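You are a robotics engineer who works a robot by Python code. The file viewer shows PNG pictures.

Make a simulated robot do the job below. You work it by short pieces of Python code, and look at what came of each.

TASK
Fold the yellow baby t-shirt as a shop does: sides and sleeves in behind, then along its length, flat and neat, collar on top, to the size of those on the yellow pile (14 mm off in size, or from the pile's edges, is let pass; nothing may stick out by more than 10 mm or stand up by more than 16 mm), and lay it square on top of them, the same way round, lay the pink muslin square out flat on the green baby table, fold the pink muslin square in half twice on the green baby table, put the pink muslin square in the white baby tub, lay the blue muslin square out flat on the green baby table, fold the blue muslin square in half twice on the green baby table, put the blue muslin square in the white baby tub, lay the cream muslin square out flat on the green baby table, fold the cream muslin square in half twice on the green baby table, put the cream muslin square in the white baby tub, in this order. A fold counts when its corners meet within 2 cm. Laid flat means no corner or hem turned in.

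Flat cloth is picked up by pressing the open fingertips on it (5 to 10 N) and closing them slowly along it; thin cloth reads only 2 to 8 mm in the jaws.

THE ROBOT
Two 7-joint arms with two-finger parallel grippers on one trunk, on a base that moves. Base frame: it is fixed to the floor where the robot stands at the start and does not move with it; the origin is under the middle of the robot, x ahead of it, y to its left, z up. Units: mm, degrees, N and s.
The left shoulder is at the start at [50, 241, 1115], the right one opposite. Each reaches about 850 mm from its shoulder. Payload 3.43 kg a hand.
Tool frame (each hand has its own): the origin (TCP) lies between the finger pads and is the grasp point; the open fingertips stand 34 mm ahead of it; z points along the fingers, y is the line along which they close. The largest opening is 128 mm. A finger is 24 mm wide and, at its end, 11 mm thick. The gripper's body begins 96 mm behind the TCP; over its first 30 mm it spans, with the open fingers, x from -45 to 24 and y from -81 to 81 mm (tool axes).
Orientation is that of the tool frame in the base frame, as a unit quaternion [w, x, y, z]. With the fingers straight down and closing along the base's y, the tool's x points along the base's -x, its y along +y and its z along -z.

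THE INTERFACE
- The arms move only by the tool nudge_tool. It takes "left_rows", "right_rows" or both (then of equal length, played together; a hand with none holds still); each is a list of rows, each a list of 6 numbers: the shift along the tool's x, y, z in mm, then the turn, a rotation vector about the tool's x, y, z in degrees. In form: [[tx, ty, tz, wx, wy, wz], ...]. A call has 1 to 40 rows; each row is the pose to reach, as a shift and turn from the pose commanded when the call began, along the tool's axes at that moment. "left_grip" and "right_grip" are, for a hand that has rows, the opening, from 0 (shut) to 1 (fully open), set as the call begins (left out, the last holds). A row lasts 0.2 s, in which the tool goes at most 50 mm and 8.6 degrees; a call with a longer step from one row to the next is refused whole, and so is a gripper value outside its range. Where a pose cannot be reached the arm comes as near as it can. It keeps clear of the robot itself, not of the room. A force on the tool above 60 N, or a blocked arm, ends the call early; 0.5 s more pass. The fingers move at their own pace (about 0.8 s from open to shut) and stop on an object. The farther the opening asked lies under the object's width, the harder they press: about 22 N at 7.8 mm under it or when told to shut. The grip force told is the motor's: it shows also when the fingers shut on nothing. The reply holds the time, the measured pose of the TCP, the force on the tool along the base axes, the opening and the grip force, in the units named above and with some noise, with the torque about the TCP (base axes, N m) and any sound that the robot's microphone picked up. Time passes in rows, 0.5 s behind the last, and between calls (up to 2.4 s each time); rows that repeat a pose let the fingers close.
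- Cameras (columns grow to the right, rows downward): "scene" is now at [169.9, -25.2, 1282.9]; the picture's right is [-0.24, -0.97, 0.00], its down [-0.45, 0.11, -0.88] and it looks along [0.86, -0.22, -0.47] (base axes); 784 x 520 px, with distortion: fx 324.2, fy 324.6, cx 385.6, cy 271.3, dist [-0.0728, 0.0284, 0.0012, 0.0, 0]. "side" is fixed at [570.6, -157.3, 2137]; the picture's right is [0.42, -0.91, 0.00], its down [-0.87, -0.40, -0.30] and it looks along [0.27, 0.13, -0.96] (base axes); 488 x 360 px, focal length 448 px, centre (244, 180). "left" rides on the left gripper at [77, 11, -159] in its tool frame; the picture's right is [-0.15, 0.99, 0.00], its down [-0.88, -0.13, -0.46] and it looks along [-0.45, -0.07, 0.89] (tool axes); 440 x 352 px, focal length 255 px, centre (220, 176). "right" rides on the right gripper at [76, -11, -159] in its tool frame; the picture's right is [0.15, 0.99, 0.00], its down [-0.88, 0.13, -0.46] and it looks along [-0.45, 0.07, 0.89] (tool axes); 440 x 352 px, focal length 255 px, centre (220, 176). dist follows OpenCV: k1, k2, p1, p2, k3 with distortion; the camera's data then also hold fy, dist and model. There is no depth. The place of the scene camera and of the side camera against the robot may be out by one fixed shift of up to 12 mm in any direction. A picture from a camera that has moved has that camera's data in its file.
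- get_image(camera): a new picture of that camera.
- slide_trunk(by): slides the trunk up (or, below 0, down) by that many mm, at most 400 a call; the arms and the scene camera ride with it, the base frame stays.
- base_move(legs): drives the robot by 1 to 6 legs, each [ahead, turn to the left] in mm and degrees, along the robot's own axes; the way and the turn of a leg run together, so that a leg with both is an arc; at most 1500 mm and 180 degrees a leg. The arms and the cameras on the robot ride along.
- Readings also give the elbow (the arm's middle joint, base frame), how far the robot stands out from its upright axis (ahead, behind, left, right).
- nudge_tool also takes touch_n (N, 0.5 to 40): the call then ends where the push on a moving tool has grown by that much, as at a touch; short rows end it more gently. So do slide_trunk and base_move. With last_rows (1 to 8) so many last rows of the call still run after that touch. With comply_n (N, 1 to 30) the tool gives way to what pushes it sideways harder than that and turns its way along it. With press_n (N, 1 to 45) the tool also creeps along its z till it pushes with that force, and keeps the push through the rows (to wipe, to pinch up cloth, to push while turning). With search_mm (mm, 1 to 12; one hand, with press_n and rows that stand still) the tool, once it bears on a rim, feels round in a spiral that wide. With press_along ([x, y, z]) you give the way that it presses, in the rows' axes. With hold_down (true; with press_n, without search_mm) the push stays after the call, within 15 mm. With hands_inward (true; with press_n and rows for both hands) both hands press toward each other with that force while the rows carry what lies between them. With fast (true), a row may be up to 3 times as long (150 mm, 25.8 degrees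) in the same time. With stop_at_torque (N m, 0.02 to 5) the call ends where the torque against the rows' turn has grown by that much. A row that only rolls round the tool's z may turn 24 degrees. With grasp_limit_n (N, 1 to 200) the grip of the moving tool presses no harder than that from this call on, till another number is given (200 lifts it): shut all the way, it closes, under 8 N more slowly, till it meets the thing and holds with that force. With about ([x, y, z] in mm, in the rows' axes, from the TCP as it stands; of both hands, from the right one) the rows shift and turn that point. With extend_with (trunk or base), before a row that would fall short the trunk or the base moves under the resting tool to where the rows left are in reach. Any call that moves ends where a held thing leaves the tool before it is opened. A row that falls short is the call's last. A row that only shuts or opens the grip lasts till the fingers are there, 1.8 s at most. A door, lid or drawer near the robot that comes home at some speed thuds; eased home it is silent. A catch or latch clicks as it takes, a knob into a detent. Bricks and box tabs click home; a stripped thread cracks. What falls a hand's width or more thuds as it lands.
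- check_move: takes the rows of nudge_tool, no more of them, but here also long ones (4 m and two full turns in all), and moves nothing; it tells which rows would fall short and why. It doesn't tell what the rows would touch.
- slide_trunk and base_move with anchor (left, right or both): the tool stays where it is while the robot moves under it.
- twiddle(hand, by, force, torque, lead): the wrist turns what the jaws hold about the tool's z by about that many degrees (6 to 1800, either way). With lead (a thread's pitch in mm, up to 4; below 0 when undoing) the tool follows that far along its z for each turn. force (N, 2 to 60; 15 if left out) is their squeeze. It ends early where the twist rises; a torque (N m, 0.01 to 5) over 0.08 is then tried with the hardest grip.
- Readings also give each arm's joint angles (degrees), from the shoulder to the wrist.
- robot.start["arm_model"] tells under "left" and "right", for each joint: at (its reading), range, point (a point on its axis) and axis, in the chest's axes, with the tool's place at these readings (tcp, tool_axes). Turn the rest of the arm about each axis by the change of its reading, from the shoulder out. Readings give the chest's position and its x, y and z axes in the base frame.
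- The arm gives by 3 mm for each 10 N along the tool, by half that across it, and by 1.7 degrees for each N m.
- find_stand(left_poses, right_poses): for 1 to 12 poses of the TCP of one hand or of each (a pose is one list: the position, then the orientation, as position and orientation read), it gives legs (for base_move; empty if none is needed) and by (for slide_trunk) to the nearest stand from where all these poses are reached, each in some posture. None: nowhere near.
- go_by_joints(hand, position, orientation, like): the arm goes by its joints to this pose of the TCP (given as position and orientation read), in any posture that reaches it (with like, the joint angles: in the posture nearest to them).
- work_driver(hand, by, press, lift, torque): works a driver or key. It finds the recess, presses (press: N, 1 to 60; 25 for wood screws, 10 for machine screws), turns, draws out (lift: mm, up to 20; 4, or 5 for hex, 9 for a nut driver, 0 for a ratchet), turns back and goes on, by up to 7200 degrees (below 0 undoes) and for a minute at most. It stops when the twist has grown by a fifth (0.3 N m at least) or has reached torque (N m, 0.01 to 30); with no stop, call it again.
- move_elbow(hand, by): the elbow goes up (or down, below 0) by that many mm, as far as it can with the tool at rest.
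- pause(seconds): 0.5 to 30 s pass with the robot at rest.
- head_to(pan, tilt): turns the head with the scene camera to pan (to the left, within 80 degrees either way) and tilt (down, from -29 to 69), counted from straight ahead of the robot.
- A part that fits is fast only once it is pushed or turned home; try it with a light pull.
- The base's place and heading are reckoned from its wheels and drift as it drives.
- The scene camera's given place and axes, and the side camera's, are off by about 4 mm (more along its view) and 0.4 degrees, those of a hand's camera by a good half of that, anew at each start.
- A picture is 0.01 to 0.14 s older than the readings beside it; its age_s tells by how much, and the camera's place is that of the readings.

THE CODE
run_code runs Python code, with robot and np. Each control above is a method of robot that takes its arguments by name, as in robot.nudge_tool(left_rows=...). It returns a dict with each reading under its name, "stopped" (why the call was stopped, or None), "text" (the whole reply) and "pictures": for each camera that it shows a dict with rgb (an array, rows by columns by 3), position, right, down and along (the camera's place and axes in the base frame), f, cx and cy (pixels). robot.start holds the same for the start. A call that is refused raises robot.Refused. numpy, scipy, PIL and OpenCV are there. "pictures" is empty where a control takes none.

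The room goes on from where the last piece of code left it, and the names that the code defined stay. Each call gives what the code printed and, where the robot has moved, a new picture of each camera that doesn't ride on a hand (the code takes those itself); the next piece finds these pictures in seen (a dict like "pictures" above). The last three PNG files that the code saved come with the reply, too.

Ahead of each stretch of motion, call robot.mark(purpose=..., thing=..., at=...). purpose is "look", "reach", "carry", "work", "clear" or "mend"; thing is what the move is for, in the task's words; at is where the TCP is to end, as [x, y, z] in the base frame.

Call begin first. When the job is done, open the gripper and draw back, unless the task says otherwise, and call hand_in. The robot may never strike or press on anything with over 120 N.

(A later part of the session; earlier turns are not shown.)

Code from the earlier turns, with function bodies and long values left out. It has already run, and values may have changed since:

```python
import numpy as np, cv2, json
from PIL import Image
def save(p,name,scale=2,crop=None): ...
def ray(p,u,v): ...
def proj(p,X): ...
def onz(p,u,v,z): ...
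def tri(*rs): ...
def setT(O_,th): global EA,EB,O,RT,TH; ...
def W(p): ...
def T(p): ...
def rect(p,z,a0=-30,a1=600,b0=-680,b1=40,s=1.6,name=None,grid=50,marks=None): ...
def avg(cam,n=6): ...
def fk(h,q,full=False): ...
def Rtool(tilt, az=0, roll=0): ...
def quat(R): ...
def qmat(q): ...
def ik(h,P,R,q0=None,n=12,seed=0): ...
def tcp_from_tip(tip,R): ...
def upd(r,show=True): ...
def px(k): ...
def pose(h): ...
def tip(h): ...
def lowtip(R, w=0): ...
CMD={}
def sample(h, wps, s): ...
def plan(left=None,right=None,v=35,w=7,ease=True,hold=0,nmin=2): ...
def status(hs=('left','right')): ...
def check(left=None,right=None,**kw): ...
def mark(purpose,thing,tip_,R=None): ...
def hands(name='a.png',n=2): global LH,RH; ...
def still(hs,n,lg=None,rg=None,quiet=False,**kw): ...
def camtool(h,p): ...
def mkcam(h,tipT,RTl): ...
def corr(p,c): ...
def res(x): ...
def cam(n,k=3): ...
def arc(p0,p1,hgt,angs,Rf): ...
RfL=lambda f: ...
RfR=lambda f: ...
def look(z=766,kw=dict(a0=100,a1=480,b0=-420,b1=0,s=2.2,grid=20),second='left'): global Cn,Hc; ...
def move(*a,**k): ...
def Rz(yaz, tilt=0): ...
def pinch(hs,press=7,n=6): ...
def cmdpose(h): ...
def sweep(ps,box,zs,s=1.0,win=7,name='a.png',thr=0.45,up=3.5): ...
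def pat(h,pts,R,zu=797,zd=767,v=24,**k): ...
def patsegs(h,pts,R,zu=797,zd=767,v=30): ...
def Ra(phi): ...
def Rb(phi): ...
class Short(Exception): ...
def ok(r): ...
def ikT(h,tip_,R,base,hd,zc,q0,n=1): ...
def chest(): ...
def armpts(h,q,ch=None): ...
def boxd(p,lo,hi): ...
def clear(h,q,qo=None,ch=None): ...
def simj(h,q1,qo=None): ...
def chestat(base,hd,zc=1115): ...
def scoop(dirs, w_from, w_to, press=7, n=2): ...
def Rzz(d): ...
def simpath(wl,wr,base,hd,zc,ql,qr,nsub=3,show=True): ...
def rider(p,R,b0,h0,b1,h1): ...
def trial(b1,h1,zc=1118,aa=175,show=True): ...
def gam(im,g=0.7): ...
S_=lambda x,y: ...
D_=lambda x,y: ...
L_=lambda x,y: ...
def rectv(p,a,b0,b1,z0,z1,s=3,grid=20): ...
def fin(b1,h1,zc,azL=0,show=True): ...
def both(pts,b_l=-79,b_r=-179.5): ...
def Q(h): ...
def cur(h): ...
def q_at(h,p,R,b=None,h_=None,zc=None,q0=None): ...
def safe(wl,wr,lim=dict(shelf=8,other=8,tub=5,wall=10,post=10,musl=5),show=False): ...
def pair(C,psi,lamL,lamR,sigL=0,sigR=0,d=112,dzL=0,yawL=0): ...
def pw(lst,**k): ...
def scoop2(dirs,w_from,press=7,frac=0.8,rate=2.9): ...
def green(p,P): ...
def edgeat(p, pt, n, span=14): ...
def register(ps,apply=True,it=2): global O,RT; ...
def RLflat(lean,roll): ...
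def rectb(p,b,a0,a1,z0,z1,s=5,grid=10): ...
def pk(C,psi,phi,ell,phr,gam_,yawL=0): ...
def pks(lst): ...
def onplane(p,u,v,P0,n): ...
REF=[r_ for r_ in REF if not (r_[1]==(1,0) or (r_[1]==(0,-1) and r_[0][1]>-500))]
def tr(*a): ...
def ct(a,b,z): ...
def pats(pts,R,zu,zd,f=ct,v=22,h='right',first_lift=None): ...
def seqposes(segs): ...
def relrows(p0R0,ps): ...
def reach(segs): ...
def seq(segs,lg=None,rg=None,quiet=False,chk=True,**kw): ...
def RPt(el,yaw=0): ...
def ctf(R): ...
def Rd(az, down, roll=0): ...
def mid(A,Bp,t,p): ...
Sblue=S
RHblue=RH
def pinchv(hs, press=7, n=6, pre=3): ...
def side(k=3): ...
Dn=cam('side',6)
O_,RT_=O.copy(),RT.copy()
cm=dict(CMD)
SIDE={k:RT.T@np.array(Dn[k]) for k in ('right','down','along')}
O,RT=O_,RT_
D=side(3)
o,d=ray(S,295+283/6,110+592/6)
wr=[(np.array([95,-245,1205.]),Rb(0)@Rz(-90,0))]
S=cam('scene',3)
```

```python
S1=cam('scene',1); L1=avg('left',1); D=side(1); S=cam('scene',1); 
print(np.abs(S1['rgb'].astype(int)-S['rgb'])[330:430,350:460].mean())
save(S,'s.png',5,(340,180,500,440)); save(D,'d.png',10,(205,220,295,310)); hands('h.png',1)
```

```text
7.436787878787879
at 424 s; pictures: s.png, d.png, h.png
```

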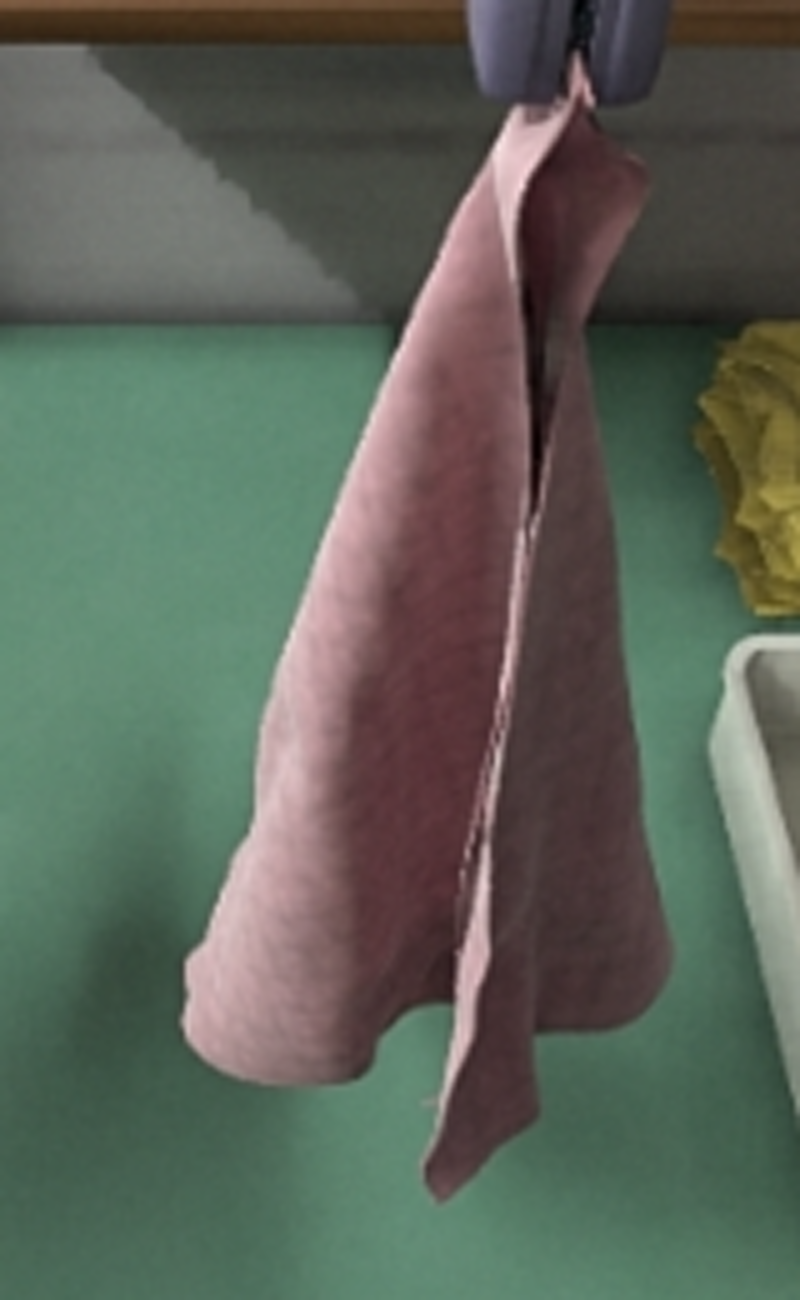

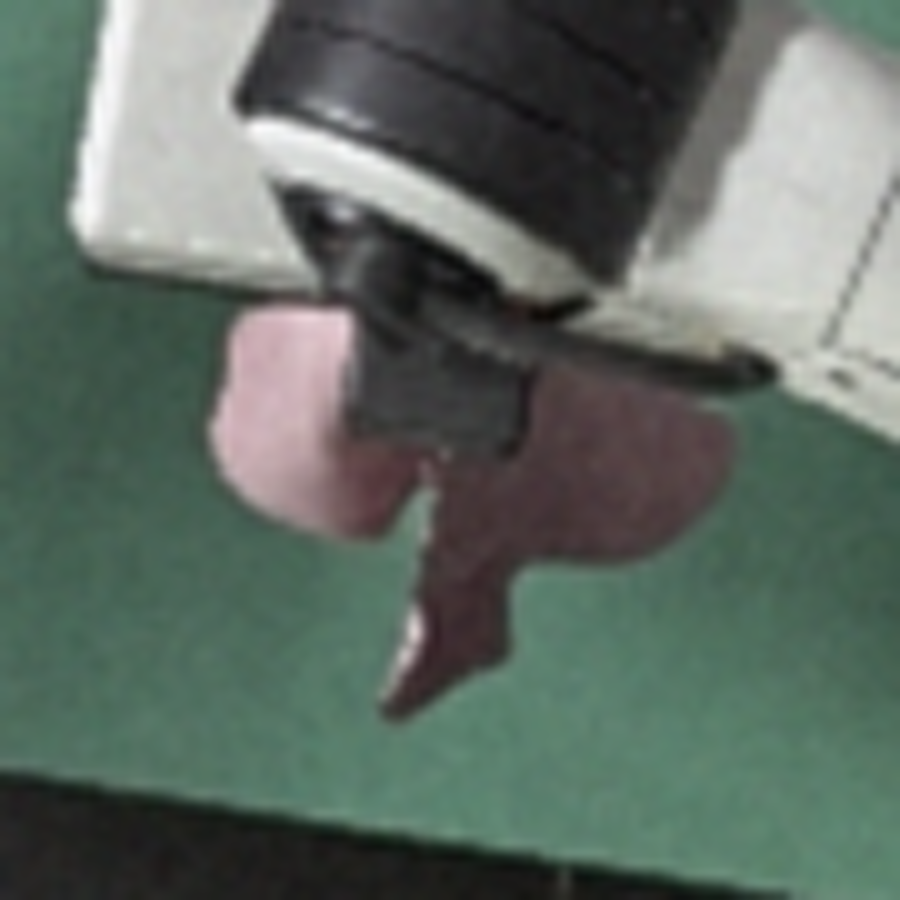

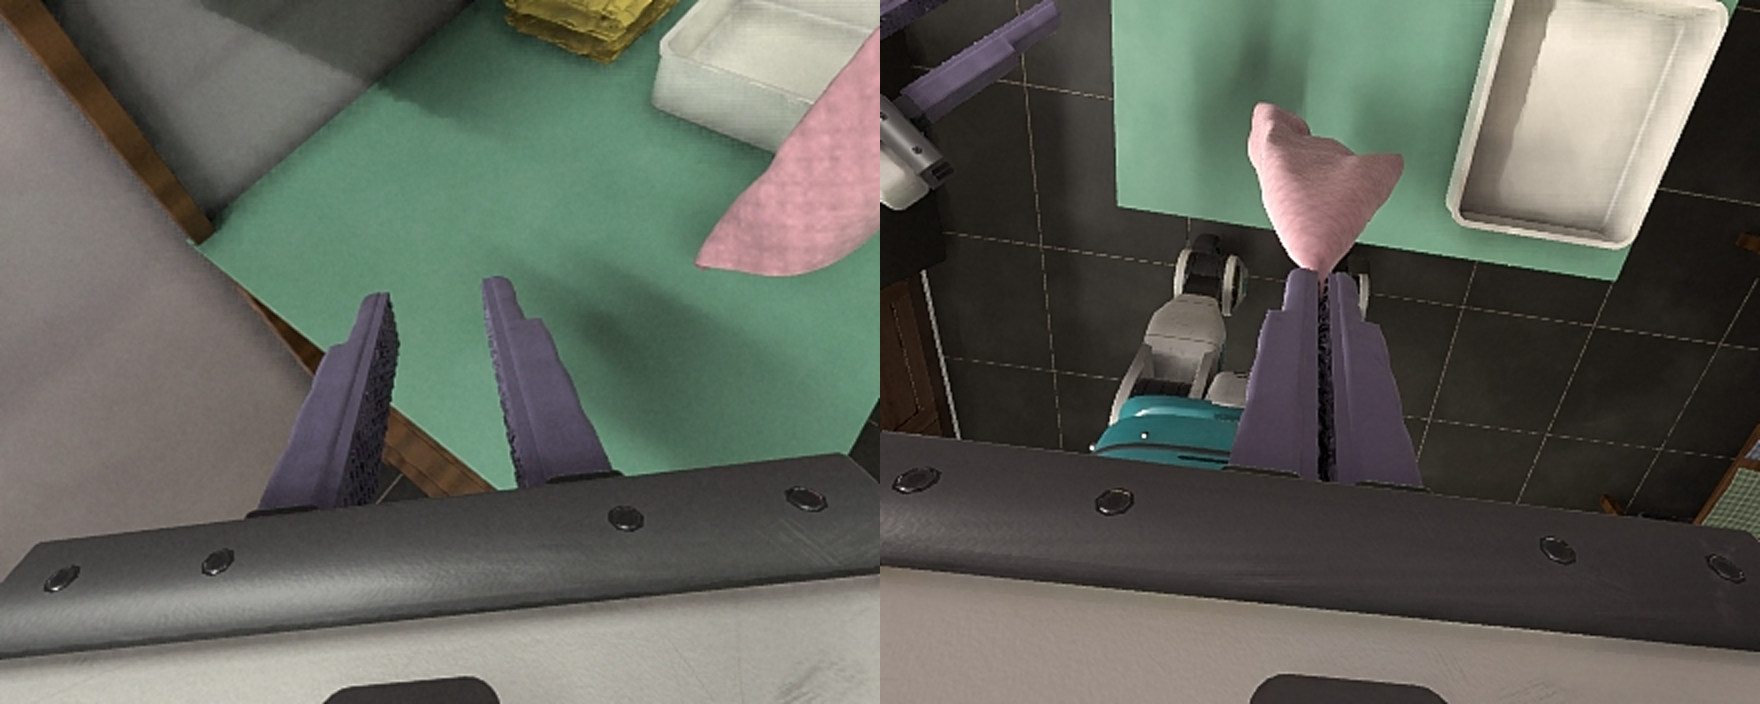

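```python
wr=[(np.array([200,-245,1195.]),Rz(-130,0)),(np.array([255,-245,1180.]),Rz(-150,0)),(np.array([258,-245,1145.]),Rz(-150,0))]
Lg=(np.array([150,-70,885.]),Rd(-60,15))
wl=[mid(cur('left'),Lg,.4,(185,-35,925)),mid(cur('left'),Lg,.8,(160,-55,897)),Lg]
safe(wl,wr,show=True)
mark('reach','pink muslin square',*Lg)
r=seq([dict(left=wl,right=wr,v=18,w=6,hold=3)])
hands('h.png',1); S=cam('scene',1); save(S,'s.png',4,(300,150,520,400))
```

```text
0 0.0 e 0.0 0.0 [  21   71  -35  127 -114   36    2] [136  20 -98  90 -47  98  70] [152, 290, 378, 178, 329, 304, 433, 258]
0 1.0 e 0.0 0.0 [ 14  74 -40 124 -97  18 -22] [ 130   10 -106   65  -51  100   93] [177, 178, 357, 152, 259, 326, 421, 300]
1 1.0 e 0.0 0.0 [  1  67 -34 118 -53  16 -79] [ 124    3 -107   48  -55  102  103] [130, 120, 333, 124, 225, 345, 396, 335]
2 1.0 e 0.0 0.0 [ -7  57 -25 114 -54  25 -86] [ 121    6 -106   54  -58   98  106] [100, 106, 317, 111, 222, 331, 364, 313]
{'shelf': 100.0, 'musl': 106.0, 'tub': 317.0, 'table': 111.0, 'wall': 222.0, 'post': 304.0, 'pile': 364.0, 'other': 258.0}
t 427.9 rows 18
left tip [150.  -70.  884.9] z [0.48, -0.83, -0.26] w 35.6 gf 0.1 F [-1.3 -0.4  0.7] q [-4.0, 60.0, -30.0, 114.0, -48.0, 22.0, -90.0] el [-220.  316. 1043.]
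right tip [ 257.7 -244.2 1145. ] z [0.0, 0.01, -1.0] w 1.8 gf 21.3 F [-0.2 -0.3  1.4] q [121.0, 6.0, -107.0, 54.0, -58.0, 98.0, 106.0] el [  39. -445. 1361.]
at 429 s; pictures: scene, side, h.png, s.png
```

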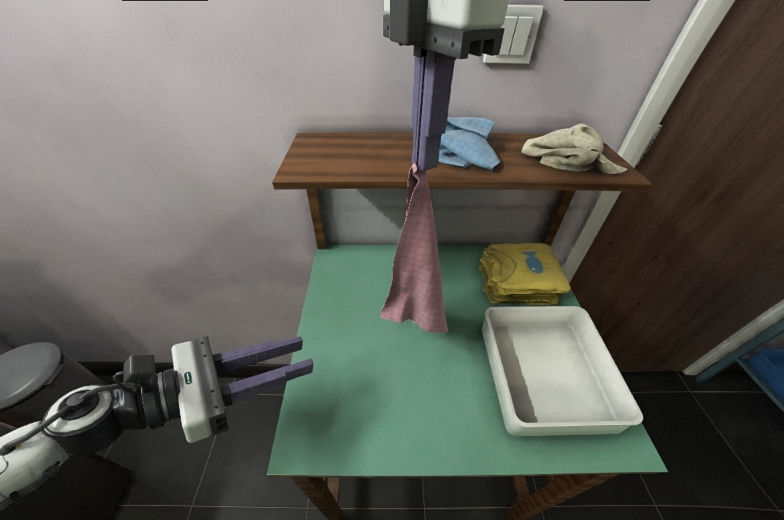

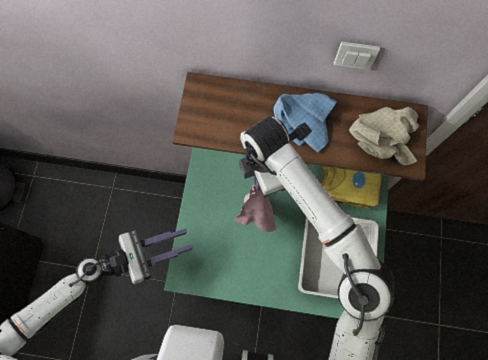

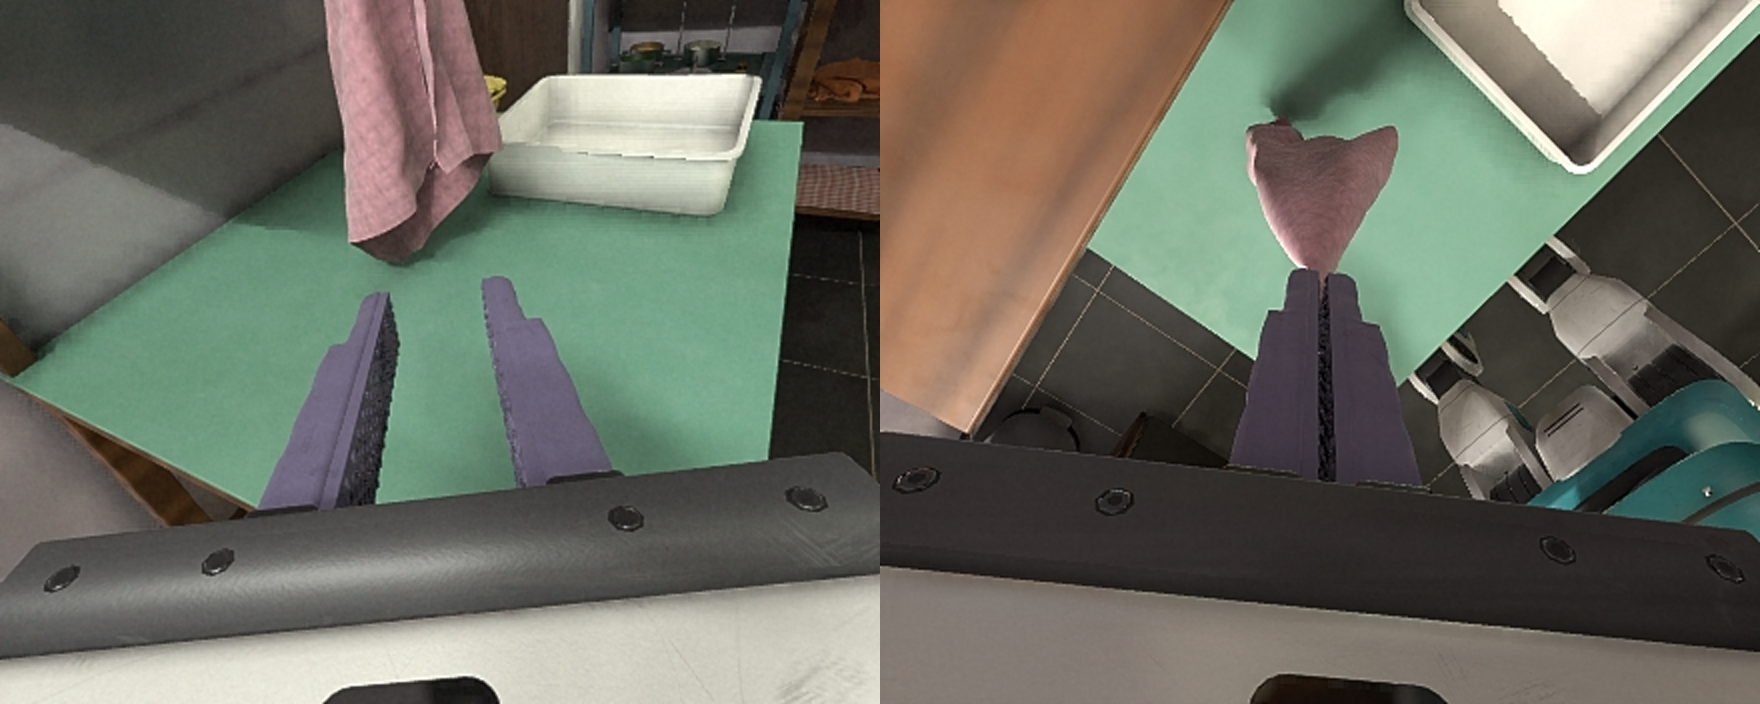

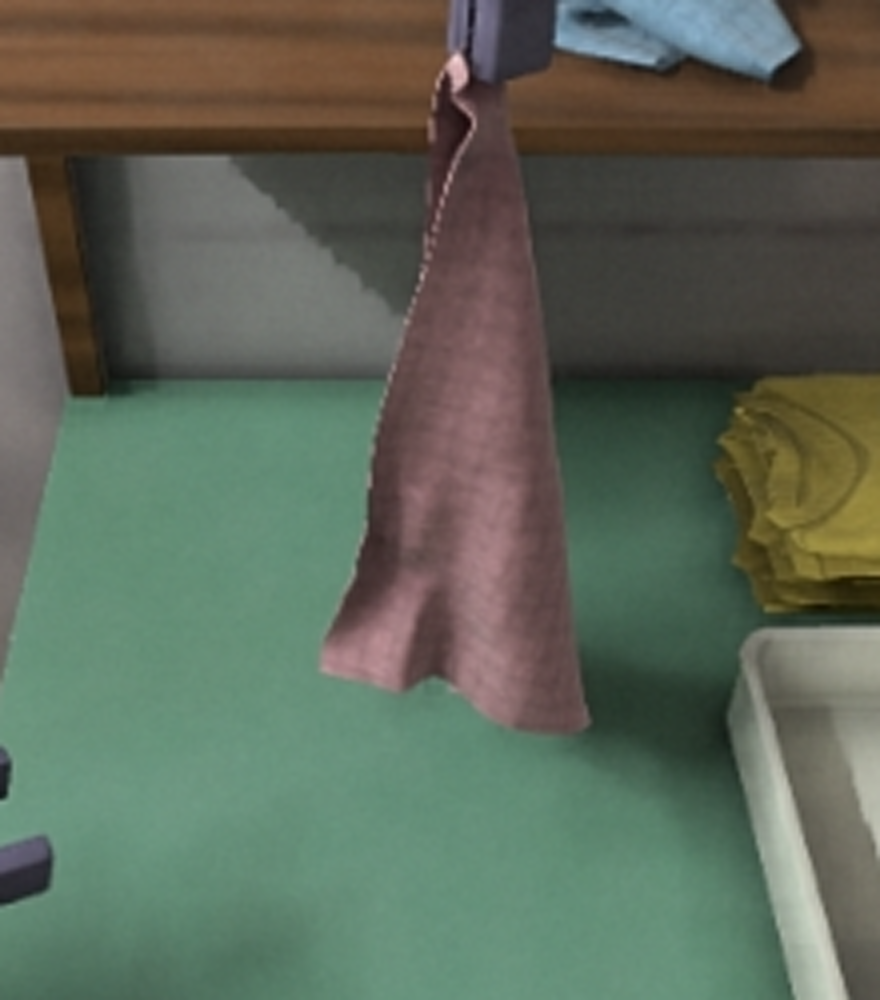

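```python
L1=avg('left',1); LH=avg('left',1); print(np.abs(L1['rgb'].astype(int)-LH['rgb'])[0:140,160:260].mean())
LH=avg('left',3); S=cam('scene',3); D=side(3)
save(LH,'l.png',8,(150,0,270,140)); save(S,'s.png',8,(360,240,470,350)); save(D,'d.png',10,(215,170,295,250))
```

```text
4.495452380952381
at 431 s; pictures: l.png, s.png, d.png
```

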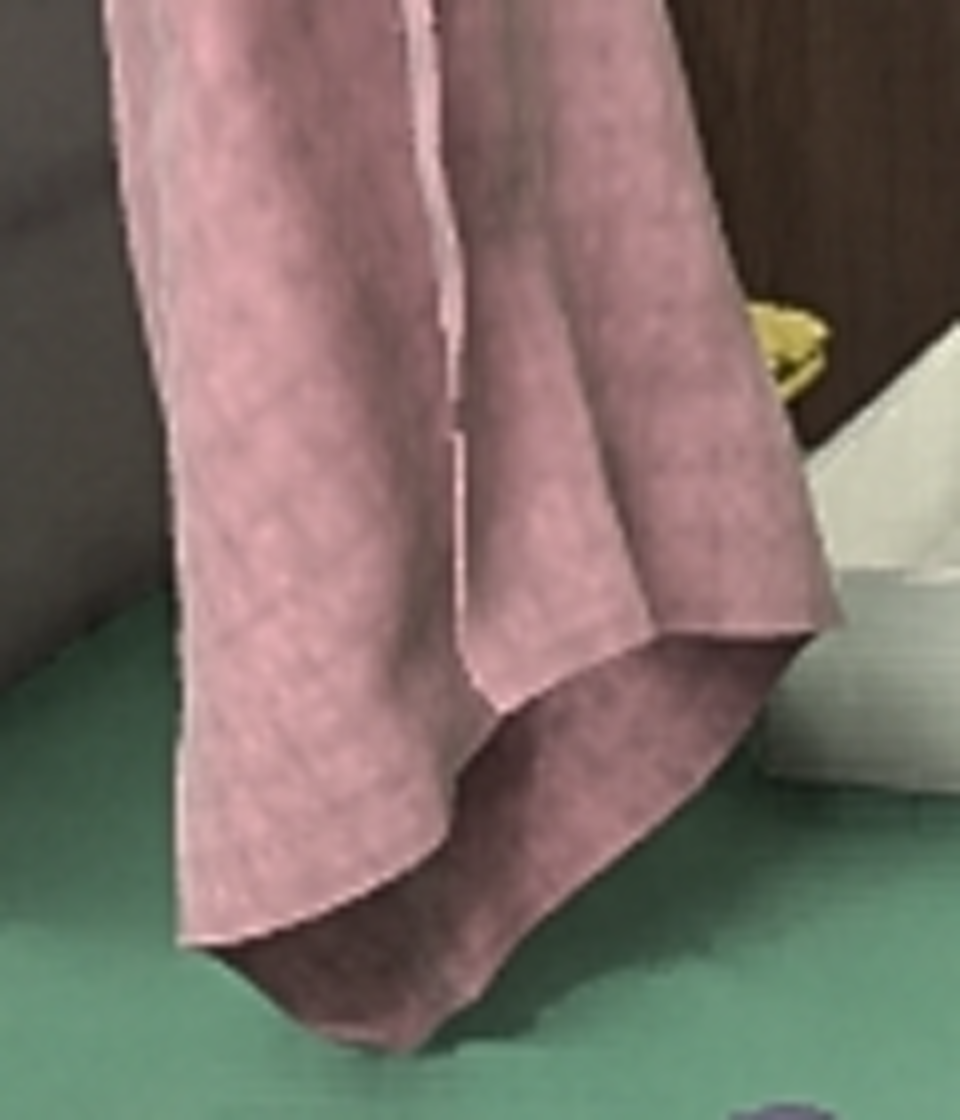

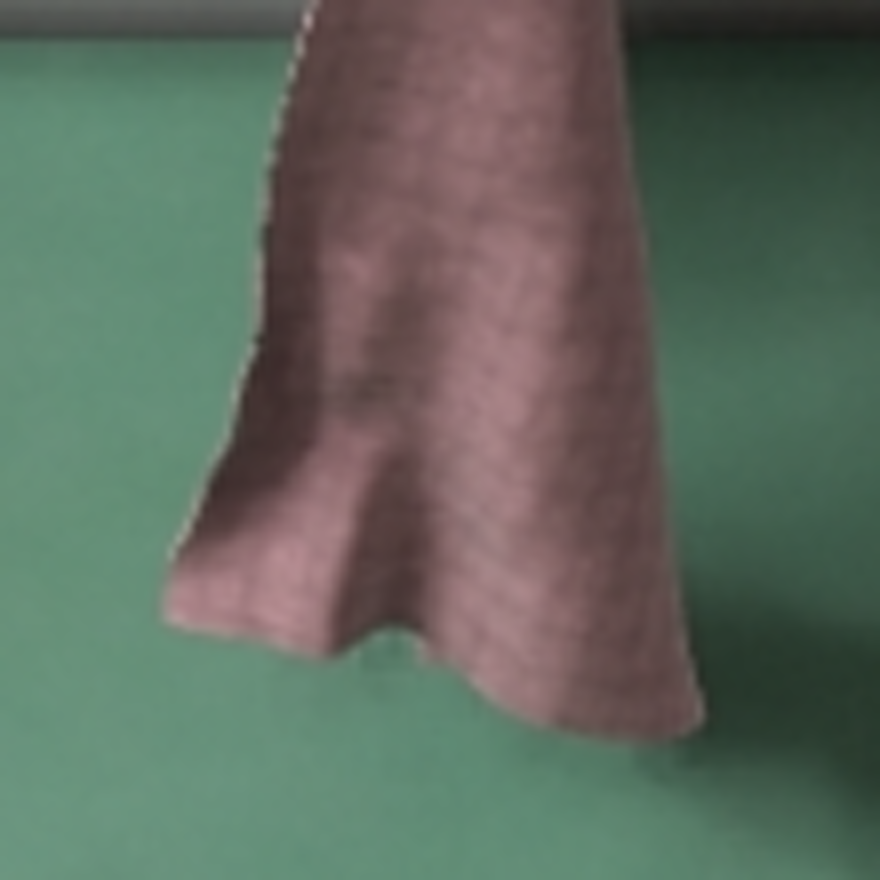

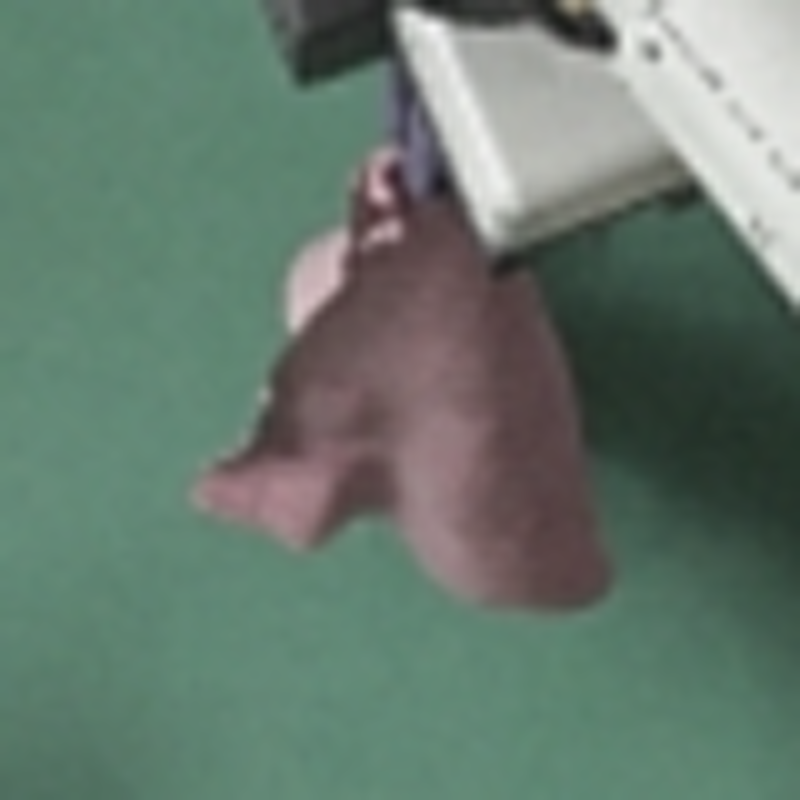

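```python
c0,e=tr(ray(LH,150+498/8,712/8),ray(S,360+165/8,240+618/8),ray(D,215+192/10,170+498/10)); print('corner',c0,e)
c1,e=tr(ray(LH,150+655/8,635/8),ray(S,360+330/8,240+658/8),ray(D,215+303/10,170+548/10)); print('lower edge',c1,e)
def oncurve(p1,uv,p2,pts):
    # point of ray (p1,uv) nearest to a polyline seen in p2
    best=None
    for i in range(len(pts)-1):
        for t in np.linspace(0,1,20):
            q=np.array(pts[i])*(1-t)+np.array(pts[i+1])*t; X,e=tr(ray(p1,*uv),ray(p2,*q))
            if best is None or e[0]<best[1][0]: best=(X,e)
    return best
edgeS=[(360+x/8,240+y/8) for x,y in [(165,605),(178,555),(232,440),(260,330),(268,190),(315,0)]]
for uv in [(465,660),(458,550),(456,430),(455,300)]: print(uv,oncurve(LH,(150+uv[0]/8,uv[1]/8),S,edgeS))
print('dist to grip',np.linalg.norm(c0-tip('right')))
```

```text
corner [ 224.4 -186.8  878.3] [0.3 1.3 1.5]
lower edge [ 214.8 -221.5  876.4] [0.3 0.7 0.5]
(465, 660) (array([ 229. , -186.9,  885.8]), array([0.1, 0.1]))
(458, 550) (array([ 229.5, -190.5,  901.1]), array([0.1, 0.1]))
(456, 430) (array([ 228.8, -194.6,  916.5]), array([0.1, 0.1]))
(455, 300) (array([ 228.5, -199.2,  932.4]), array([0.1, 0.1]))
dist to grip 274.83020547591667
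at 431 s; pictures: none, as the robot has not moved
```

```python
Rg=Rd(-95,12); dg=Rg[:,2]
Pg=np.array([224.5,-202,889.])
wl=[mid(cur('left'),(0,Rg),.75,(212,-120,900)),(Pg-38*dg,Rg)]
safe(wl+[(Pg,Rg)],None)
mark('reach','pink muslin square',Pg,Rg)
r=seq([dict(left=wl,v=30)],lg=24)
L0=LH; LH=avg('left',2); S=cam('scene',2)
save(LH,'l.png',5,(120,0,320,200)); save(S,'s.png',8,(340,240,470,350))
```

```text
{'shelf': 81.0, 'musl': 106.0, 'tub': 197.0, 'table': 108.0, 'wall': 223.0, 'post': 220.0, 'pile': 249.0, 'other': 213.0}
t 432.5 rows 8
left tip [ 227.5 -165.6  897.1] z [-0.09, -0.97, -0.21] w 24.4 gf 0.1 F [-0.1 -0.3  1.6] q [42.0, 29.0, -47.0, 62.0, -53.0, 74.0, -94.0] el [ -31.  187. 1006.]
at 433 s; pictures: scene, side, l.png, s.png
```

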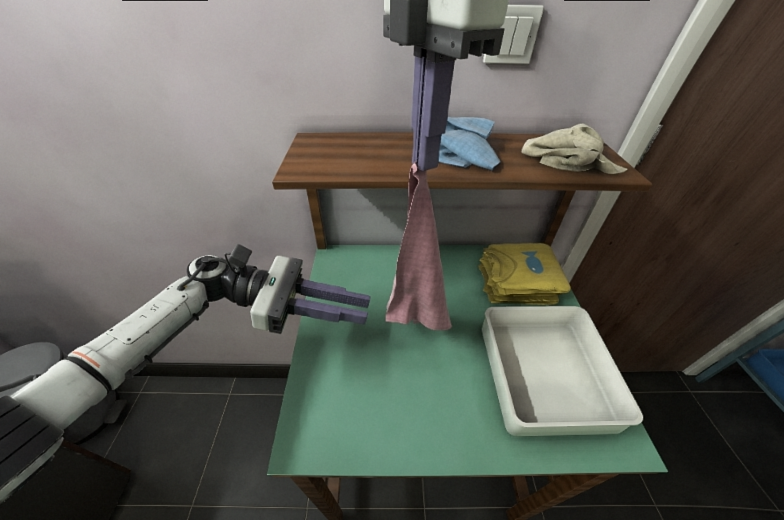

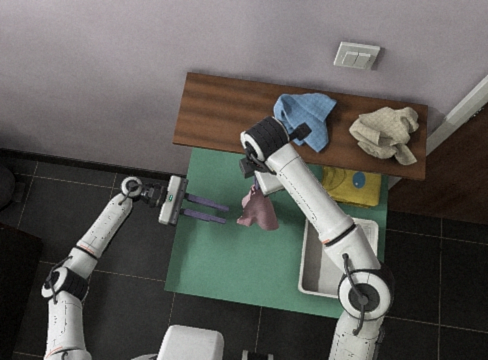

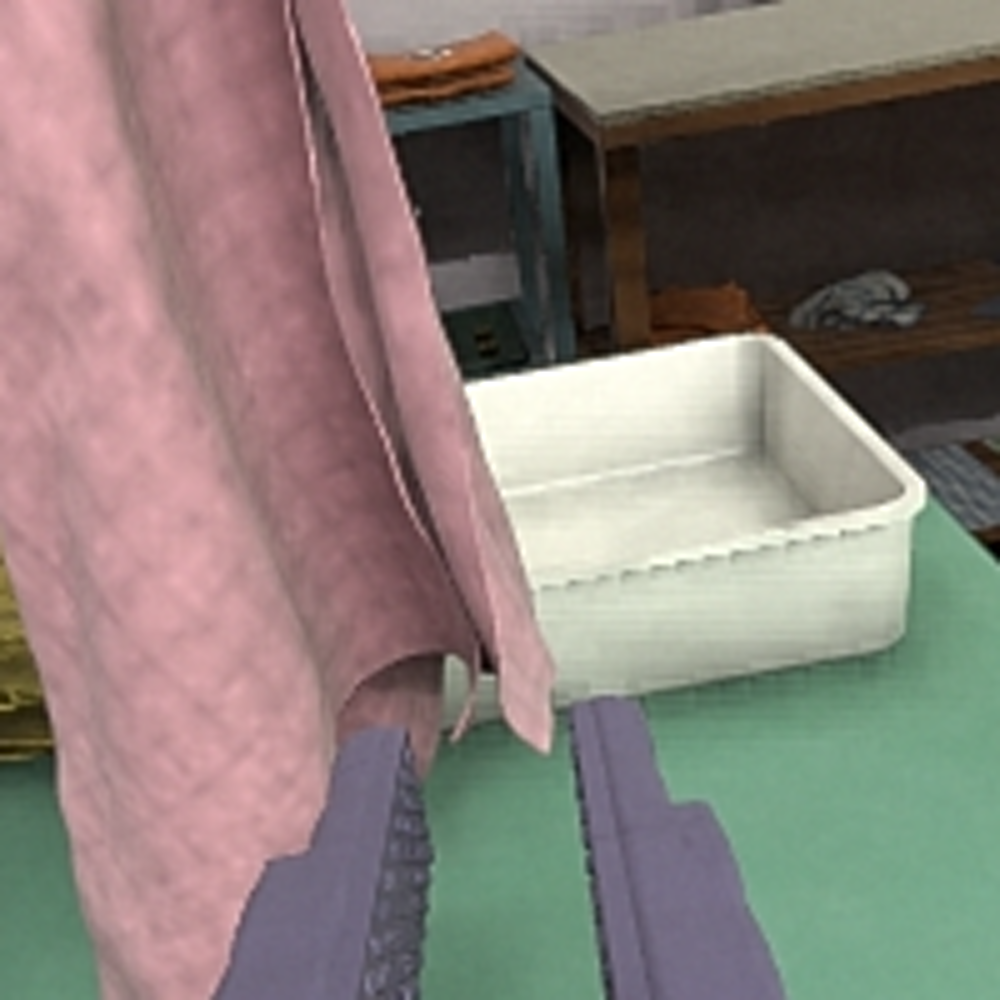

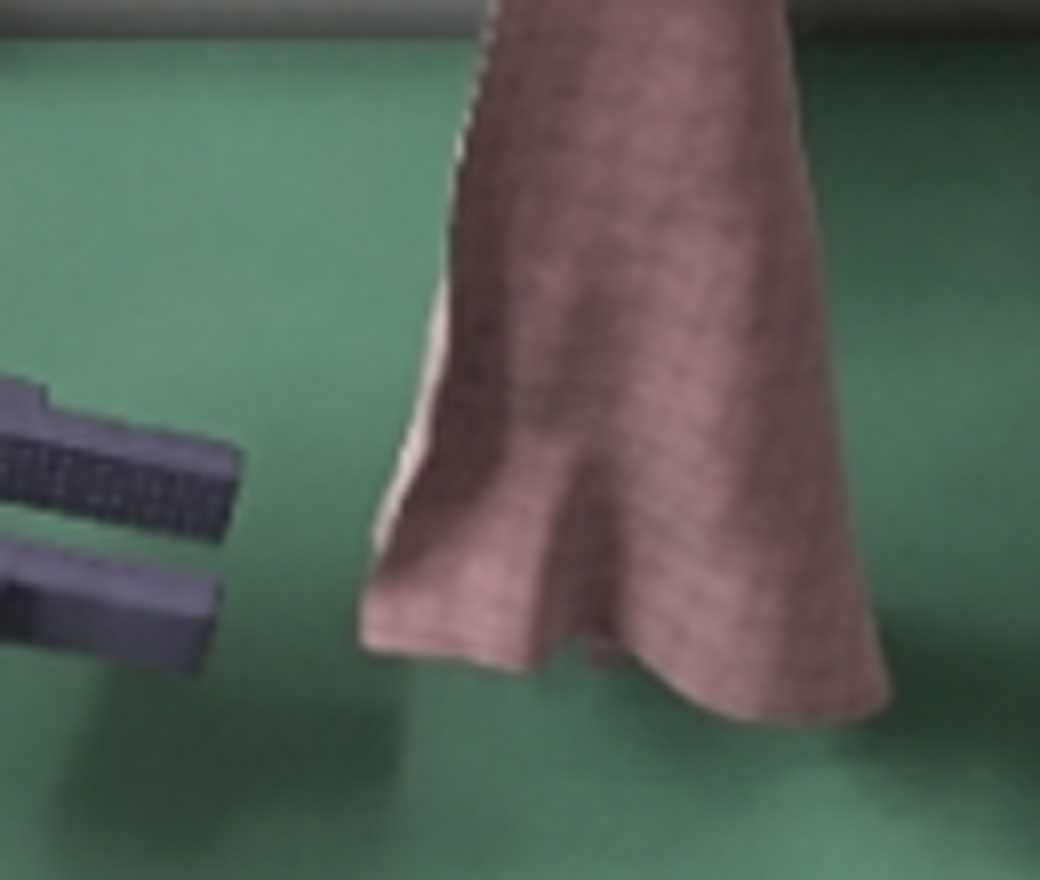

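```python
ims=[]
for i in range(8):
    p=avg('left',1); ims.append(cv2.resize(np.ascontiguousarray(p['rgb'][40:180,170:260]),None,fx=2.4,fy=2.4,interpolation=cv2.INTER_CUBIC))
    for _ in range(2): robot.get_image(camera='side')
Image.fromarray(np.hstack(ims)).save('l.png')
LH=avg('left',1); S=cam('scene',1)
save(LH,'l2.png',5,(120,0,320,200)); save(S,'s.png',8,(340,240,470,350))
```

```text
at 433 s; pictures: l.png, l2.png, s.png
```

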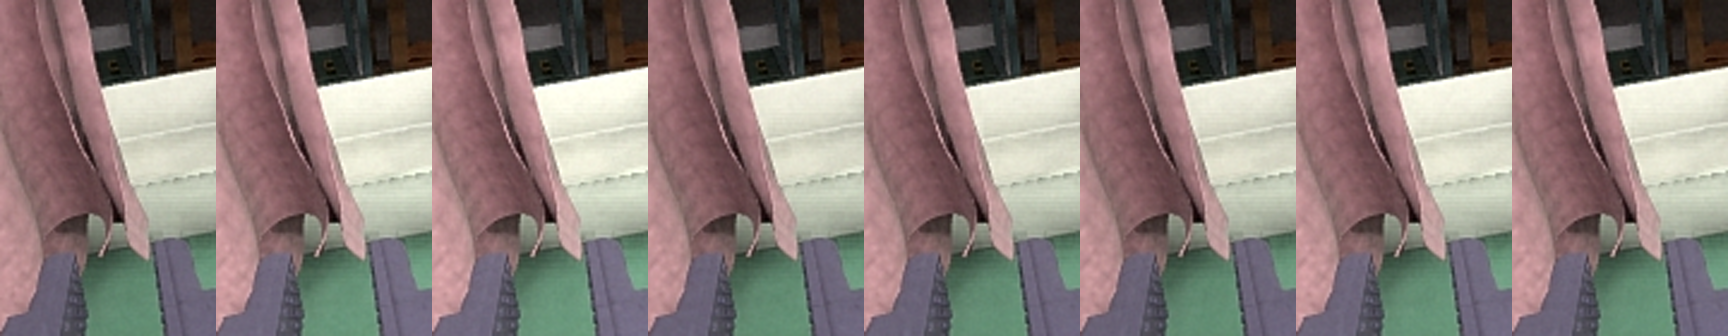

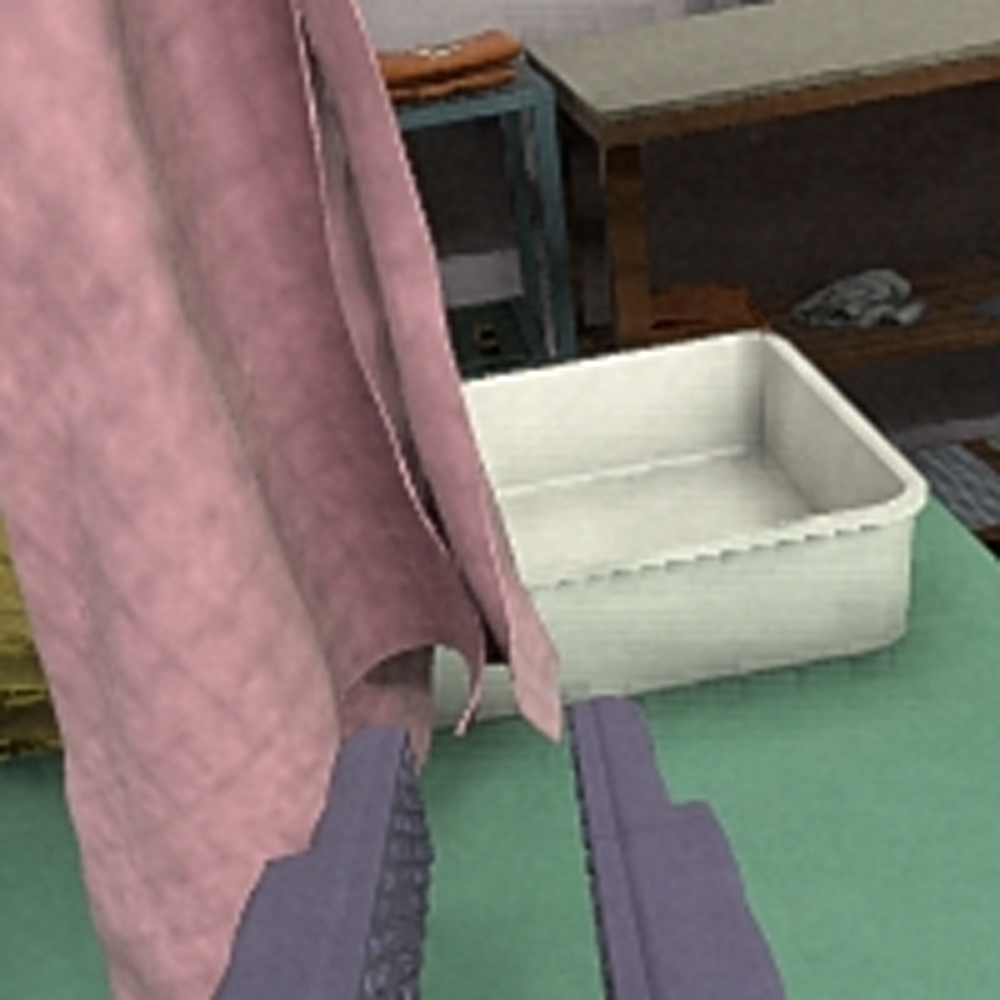

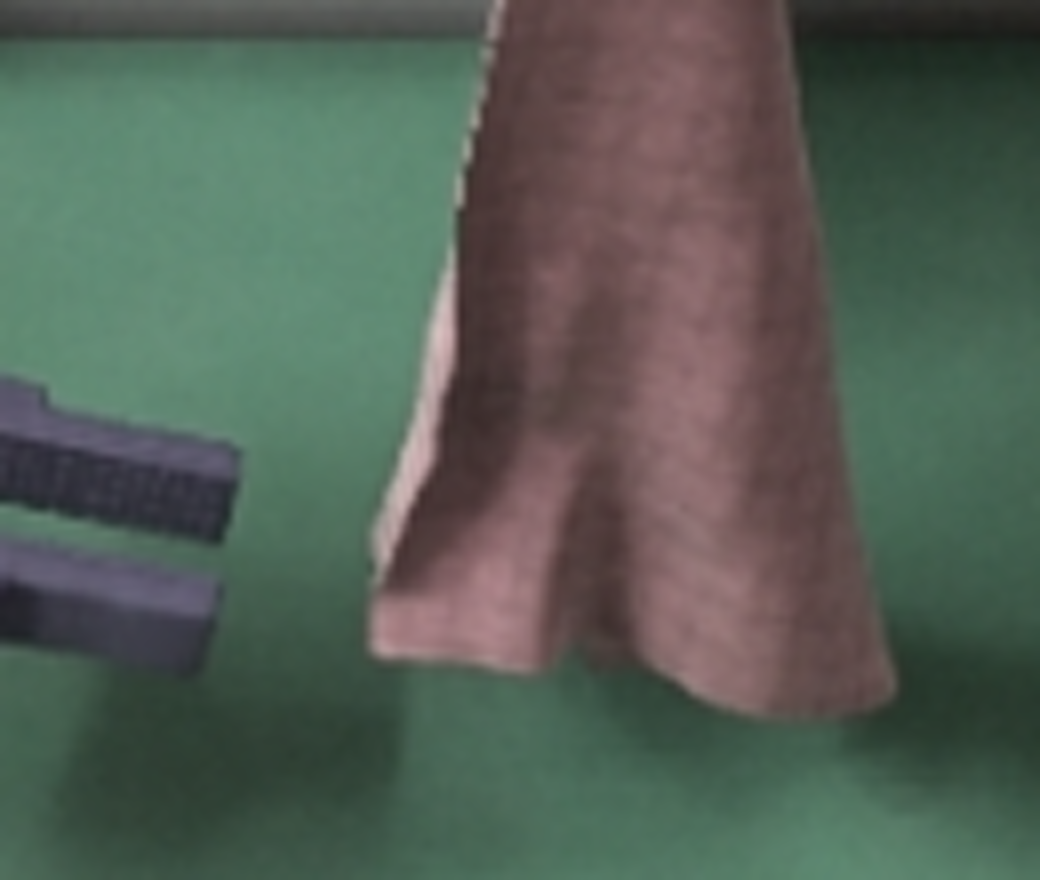

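```python
c0,e=tr(ray(LH,120+558/5,742/5),ray(S,340+370/8,240+657/8)); print('R corner',c0,e,np.linalg.norm(c0-tip('right')))
o,d=ray(LH,120+457/5,738/5)
for t in range(215,275,8): X=T(o+d*t); print(X.round(1),np.linalg.norm(X-tip('right')).round(1),proj(S,W(X[None]))[0].round(1))
edgeS=[(340+x/8,240+y/8) for x,y in [(370,655),(372,600),(437,470),(457,370),(458,230),(503,0)]]
for uv in [(513,700),(508,620),(490,530),(470,430)]: print(uv,oncurve(LH,(120+uv[0]/5,uv[1]/5),S,edgeS))
```

```text
R corner [ 215.7 -195.6  877.2] [0.2 0.2] 275.52301179543156
[ 234.4 -173.6  896.3] 259.7 [373.6 306.7]
[ 234.5 -180.4  892. ] 262.1 [377.5 308.2]
[ 234.6 -187.1  887.7] 264.7 [381.4 309.7]
[ 234.6 -193.9  883.5] 267.5 [385.2 311.2]
[ 234.7 -200.7  879.2] 270.5 [389.  312.6]
[ 234.8 -207.4  874.9] 273.7 [392.8 314. ]
[ 234.8 -214.2  870.6] 277.1 [396.5 315.4]
[ 234.9 -220.9  866.4] 280.7 [400.2 316.8]
(513, 700) (array([ 223. , -196. ,  887.9]), array([0.2, 0.2]))
(508, 620) (array([ 221.3, -199.6,  902.2]), array([0.4, 0.4]))
(490, 530) (array([ 221.8, -204.4,  917.5]), array([0.3, 0.3]))
(470, 430) (array([ 222.4, -209.2,  933.8]), array([0.3, 0.3]))
at 433 s; pictures: none, as the robot has not moved
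```

```python
Pg=np.array([219.5,-208.5,886.5])
mark('reach','pink muslin square',Pg,Rg)
r=seq([dict(left=[(Pg-22*dg,Rg),(Pg,Rg)],v=14,hold=1)])
L0=avg('left',1)
r=still(['left'],2,lg=0)
LH=avg('left',1); S=cam('scene',1)
Image.fromarray(np.hstack([cv2.resize(np.ascontiguousarray(p['rgb'][20:220,130:310]),None,fx=4.5,fy=4.5,interpolation=cv2.INTER_CUBIC) for p in (L0,LH)])).save('l.png'); save(S,'s.png',8,(340,240,470,350))
```

```text
t 434.5 rows 7
left tip [ 219.9 -208.5  886.1] z [-0.09, -0.97, -0.21] w 24.4 gf 0.0 F [ 0.2 -2.1  1.4] q [40.0, 25.0, -48.0, 64.0, -55.0, 69.0, -93.0] el [-30. 168. 996.]
['left_mean force: [0.68, -1.9, 1.45]', 'right_mean force: [-0.3, -0.73, 1.09]']
t 435.6
left tip [ 219.9 -208.5  886. ] z [-0.09, -0.97, -0.21] w 1.6 gf 22.2 F [ 0.2 -1.7  1.5] q [40.0, 25.0, -48.0, 64.0, -55.0, 69.0, -93.0] el [-30. 168. 996.]
at 436 s; pictures: scene, side, l.png, s.png
```

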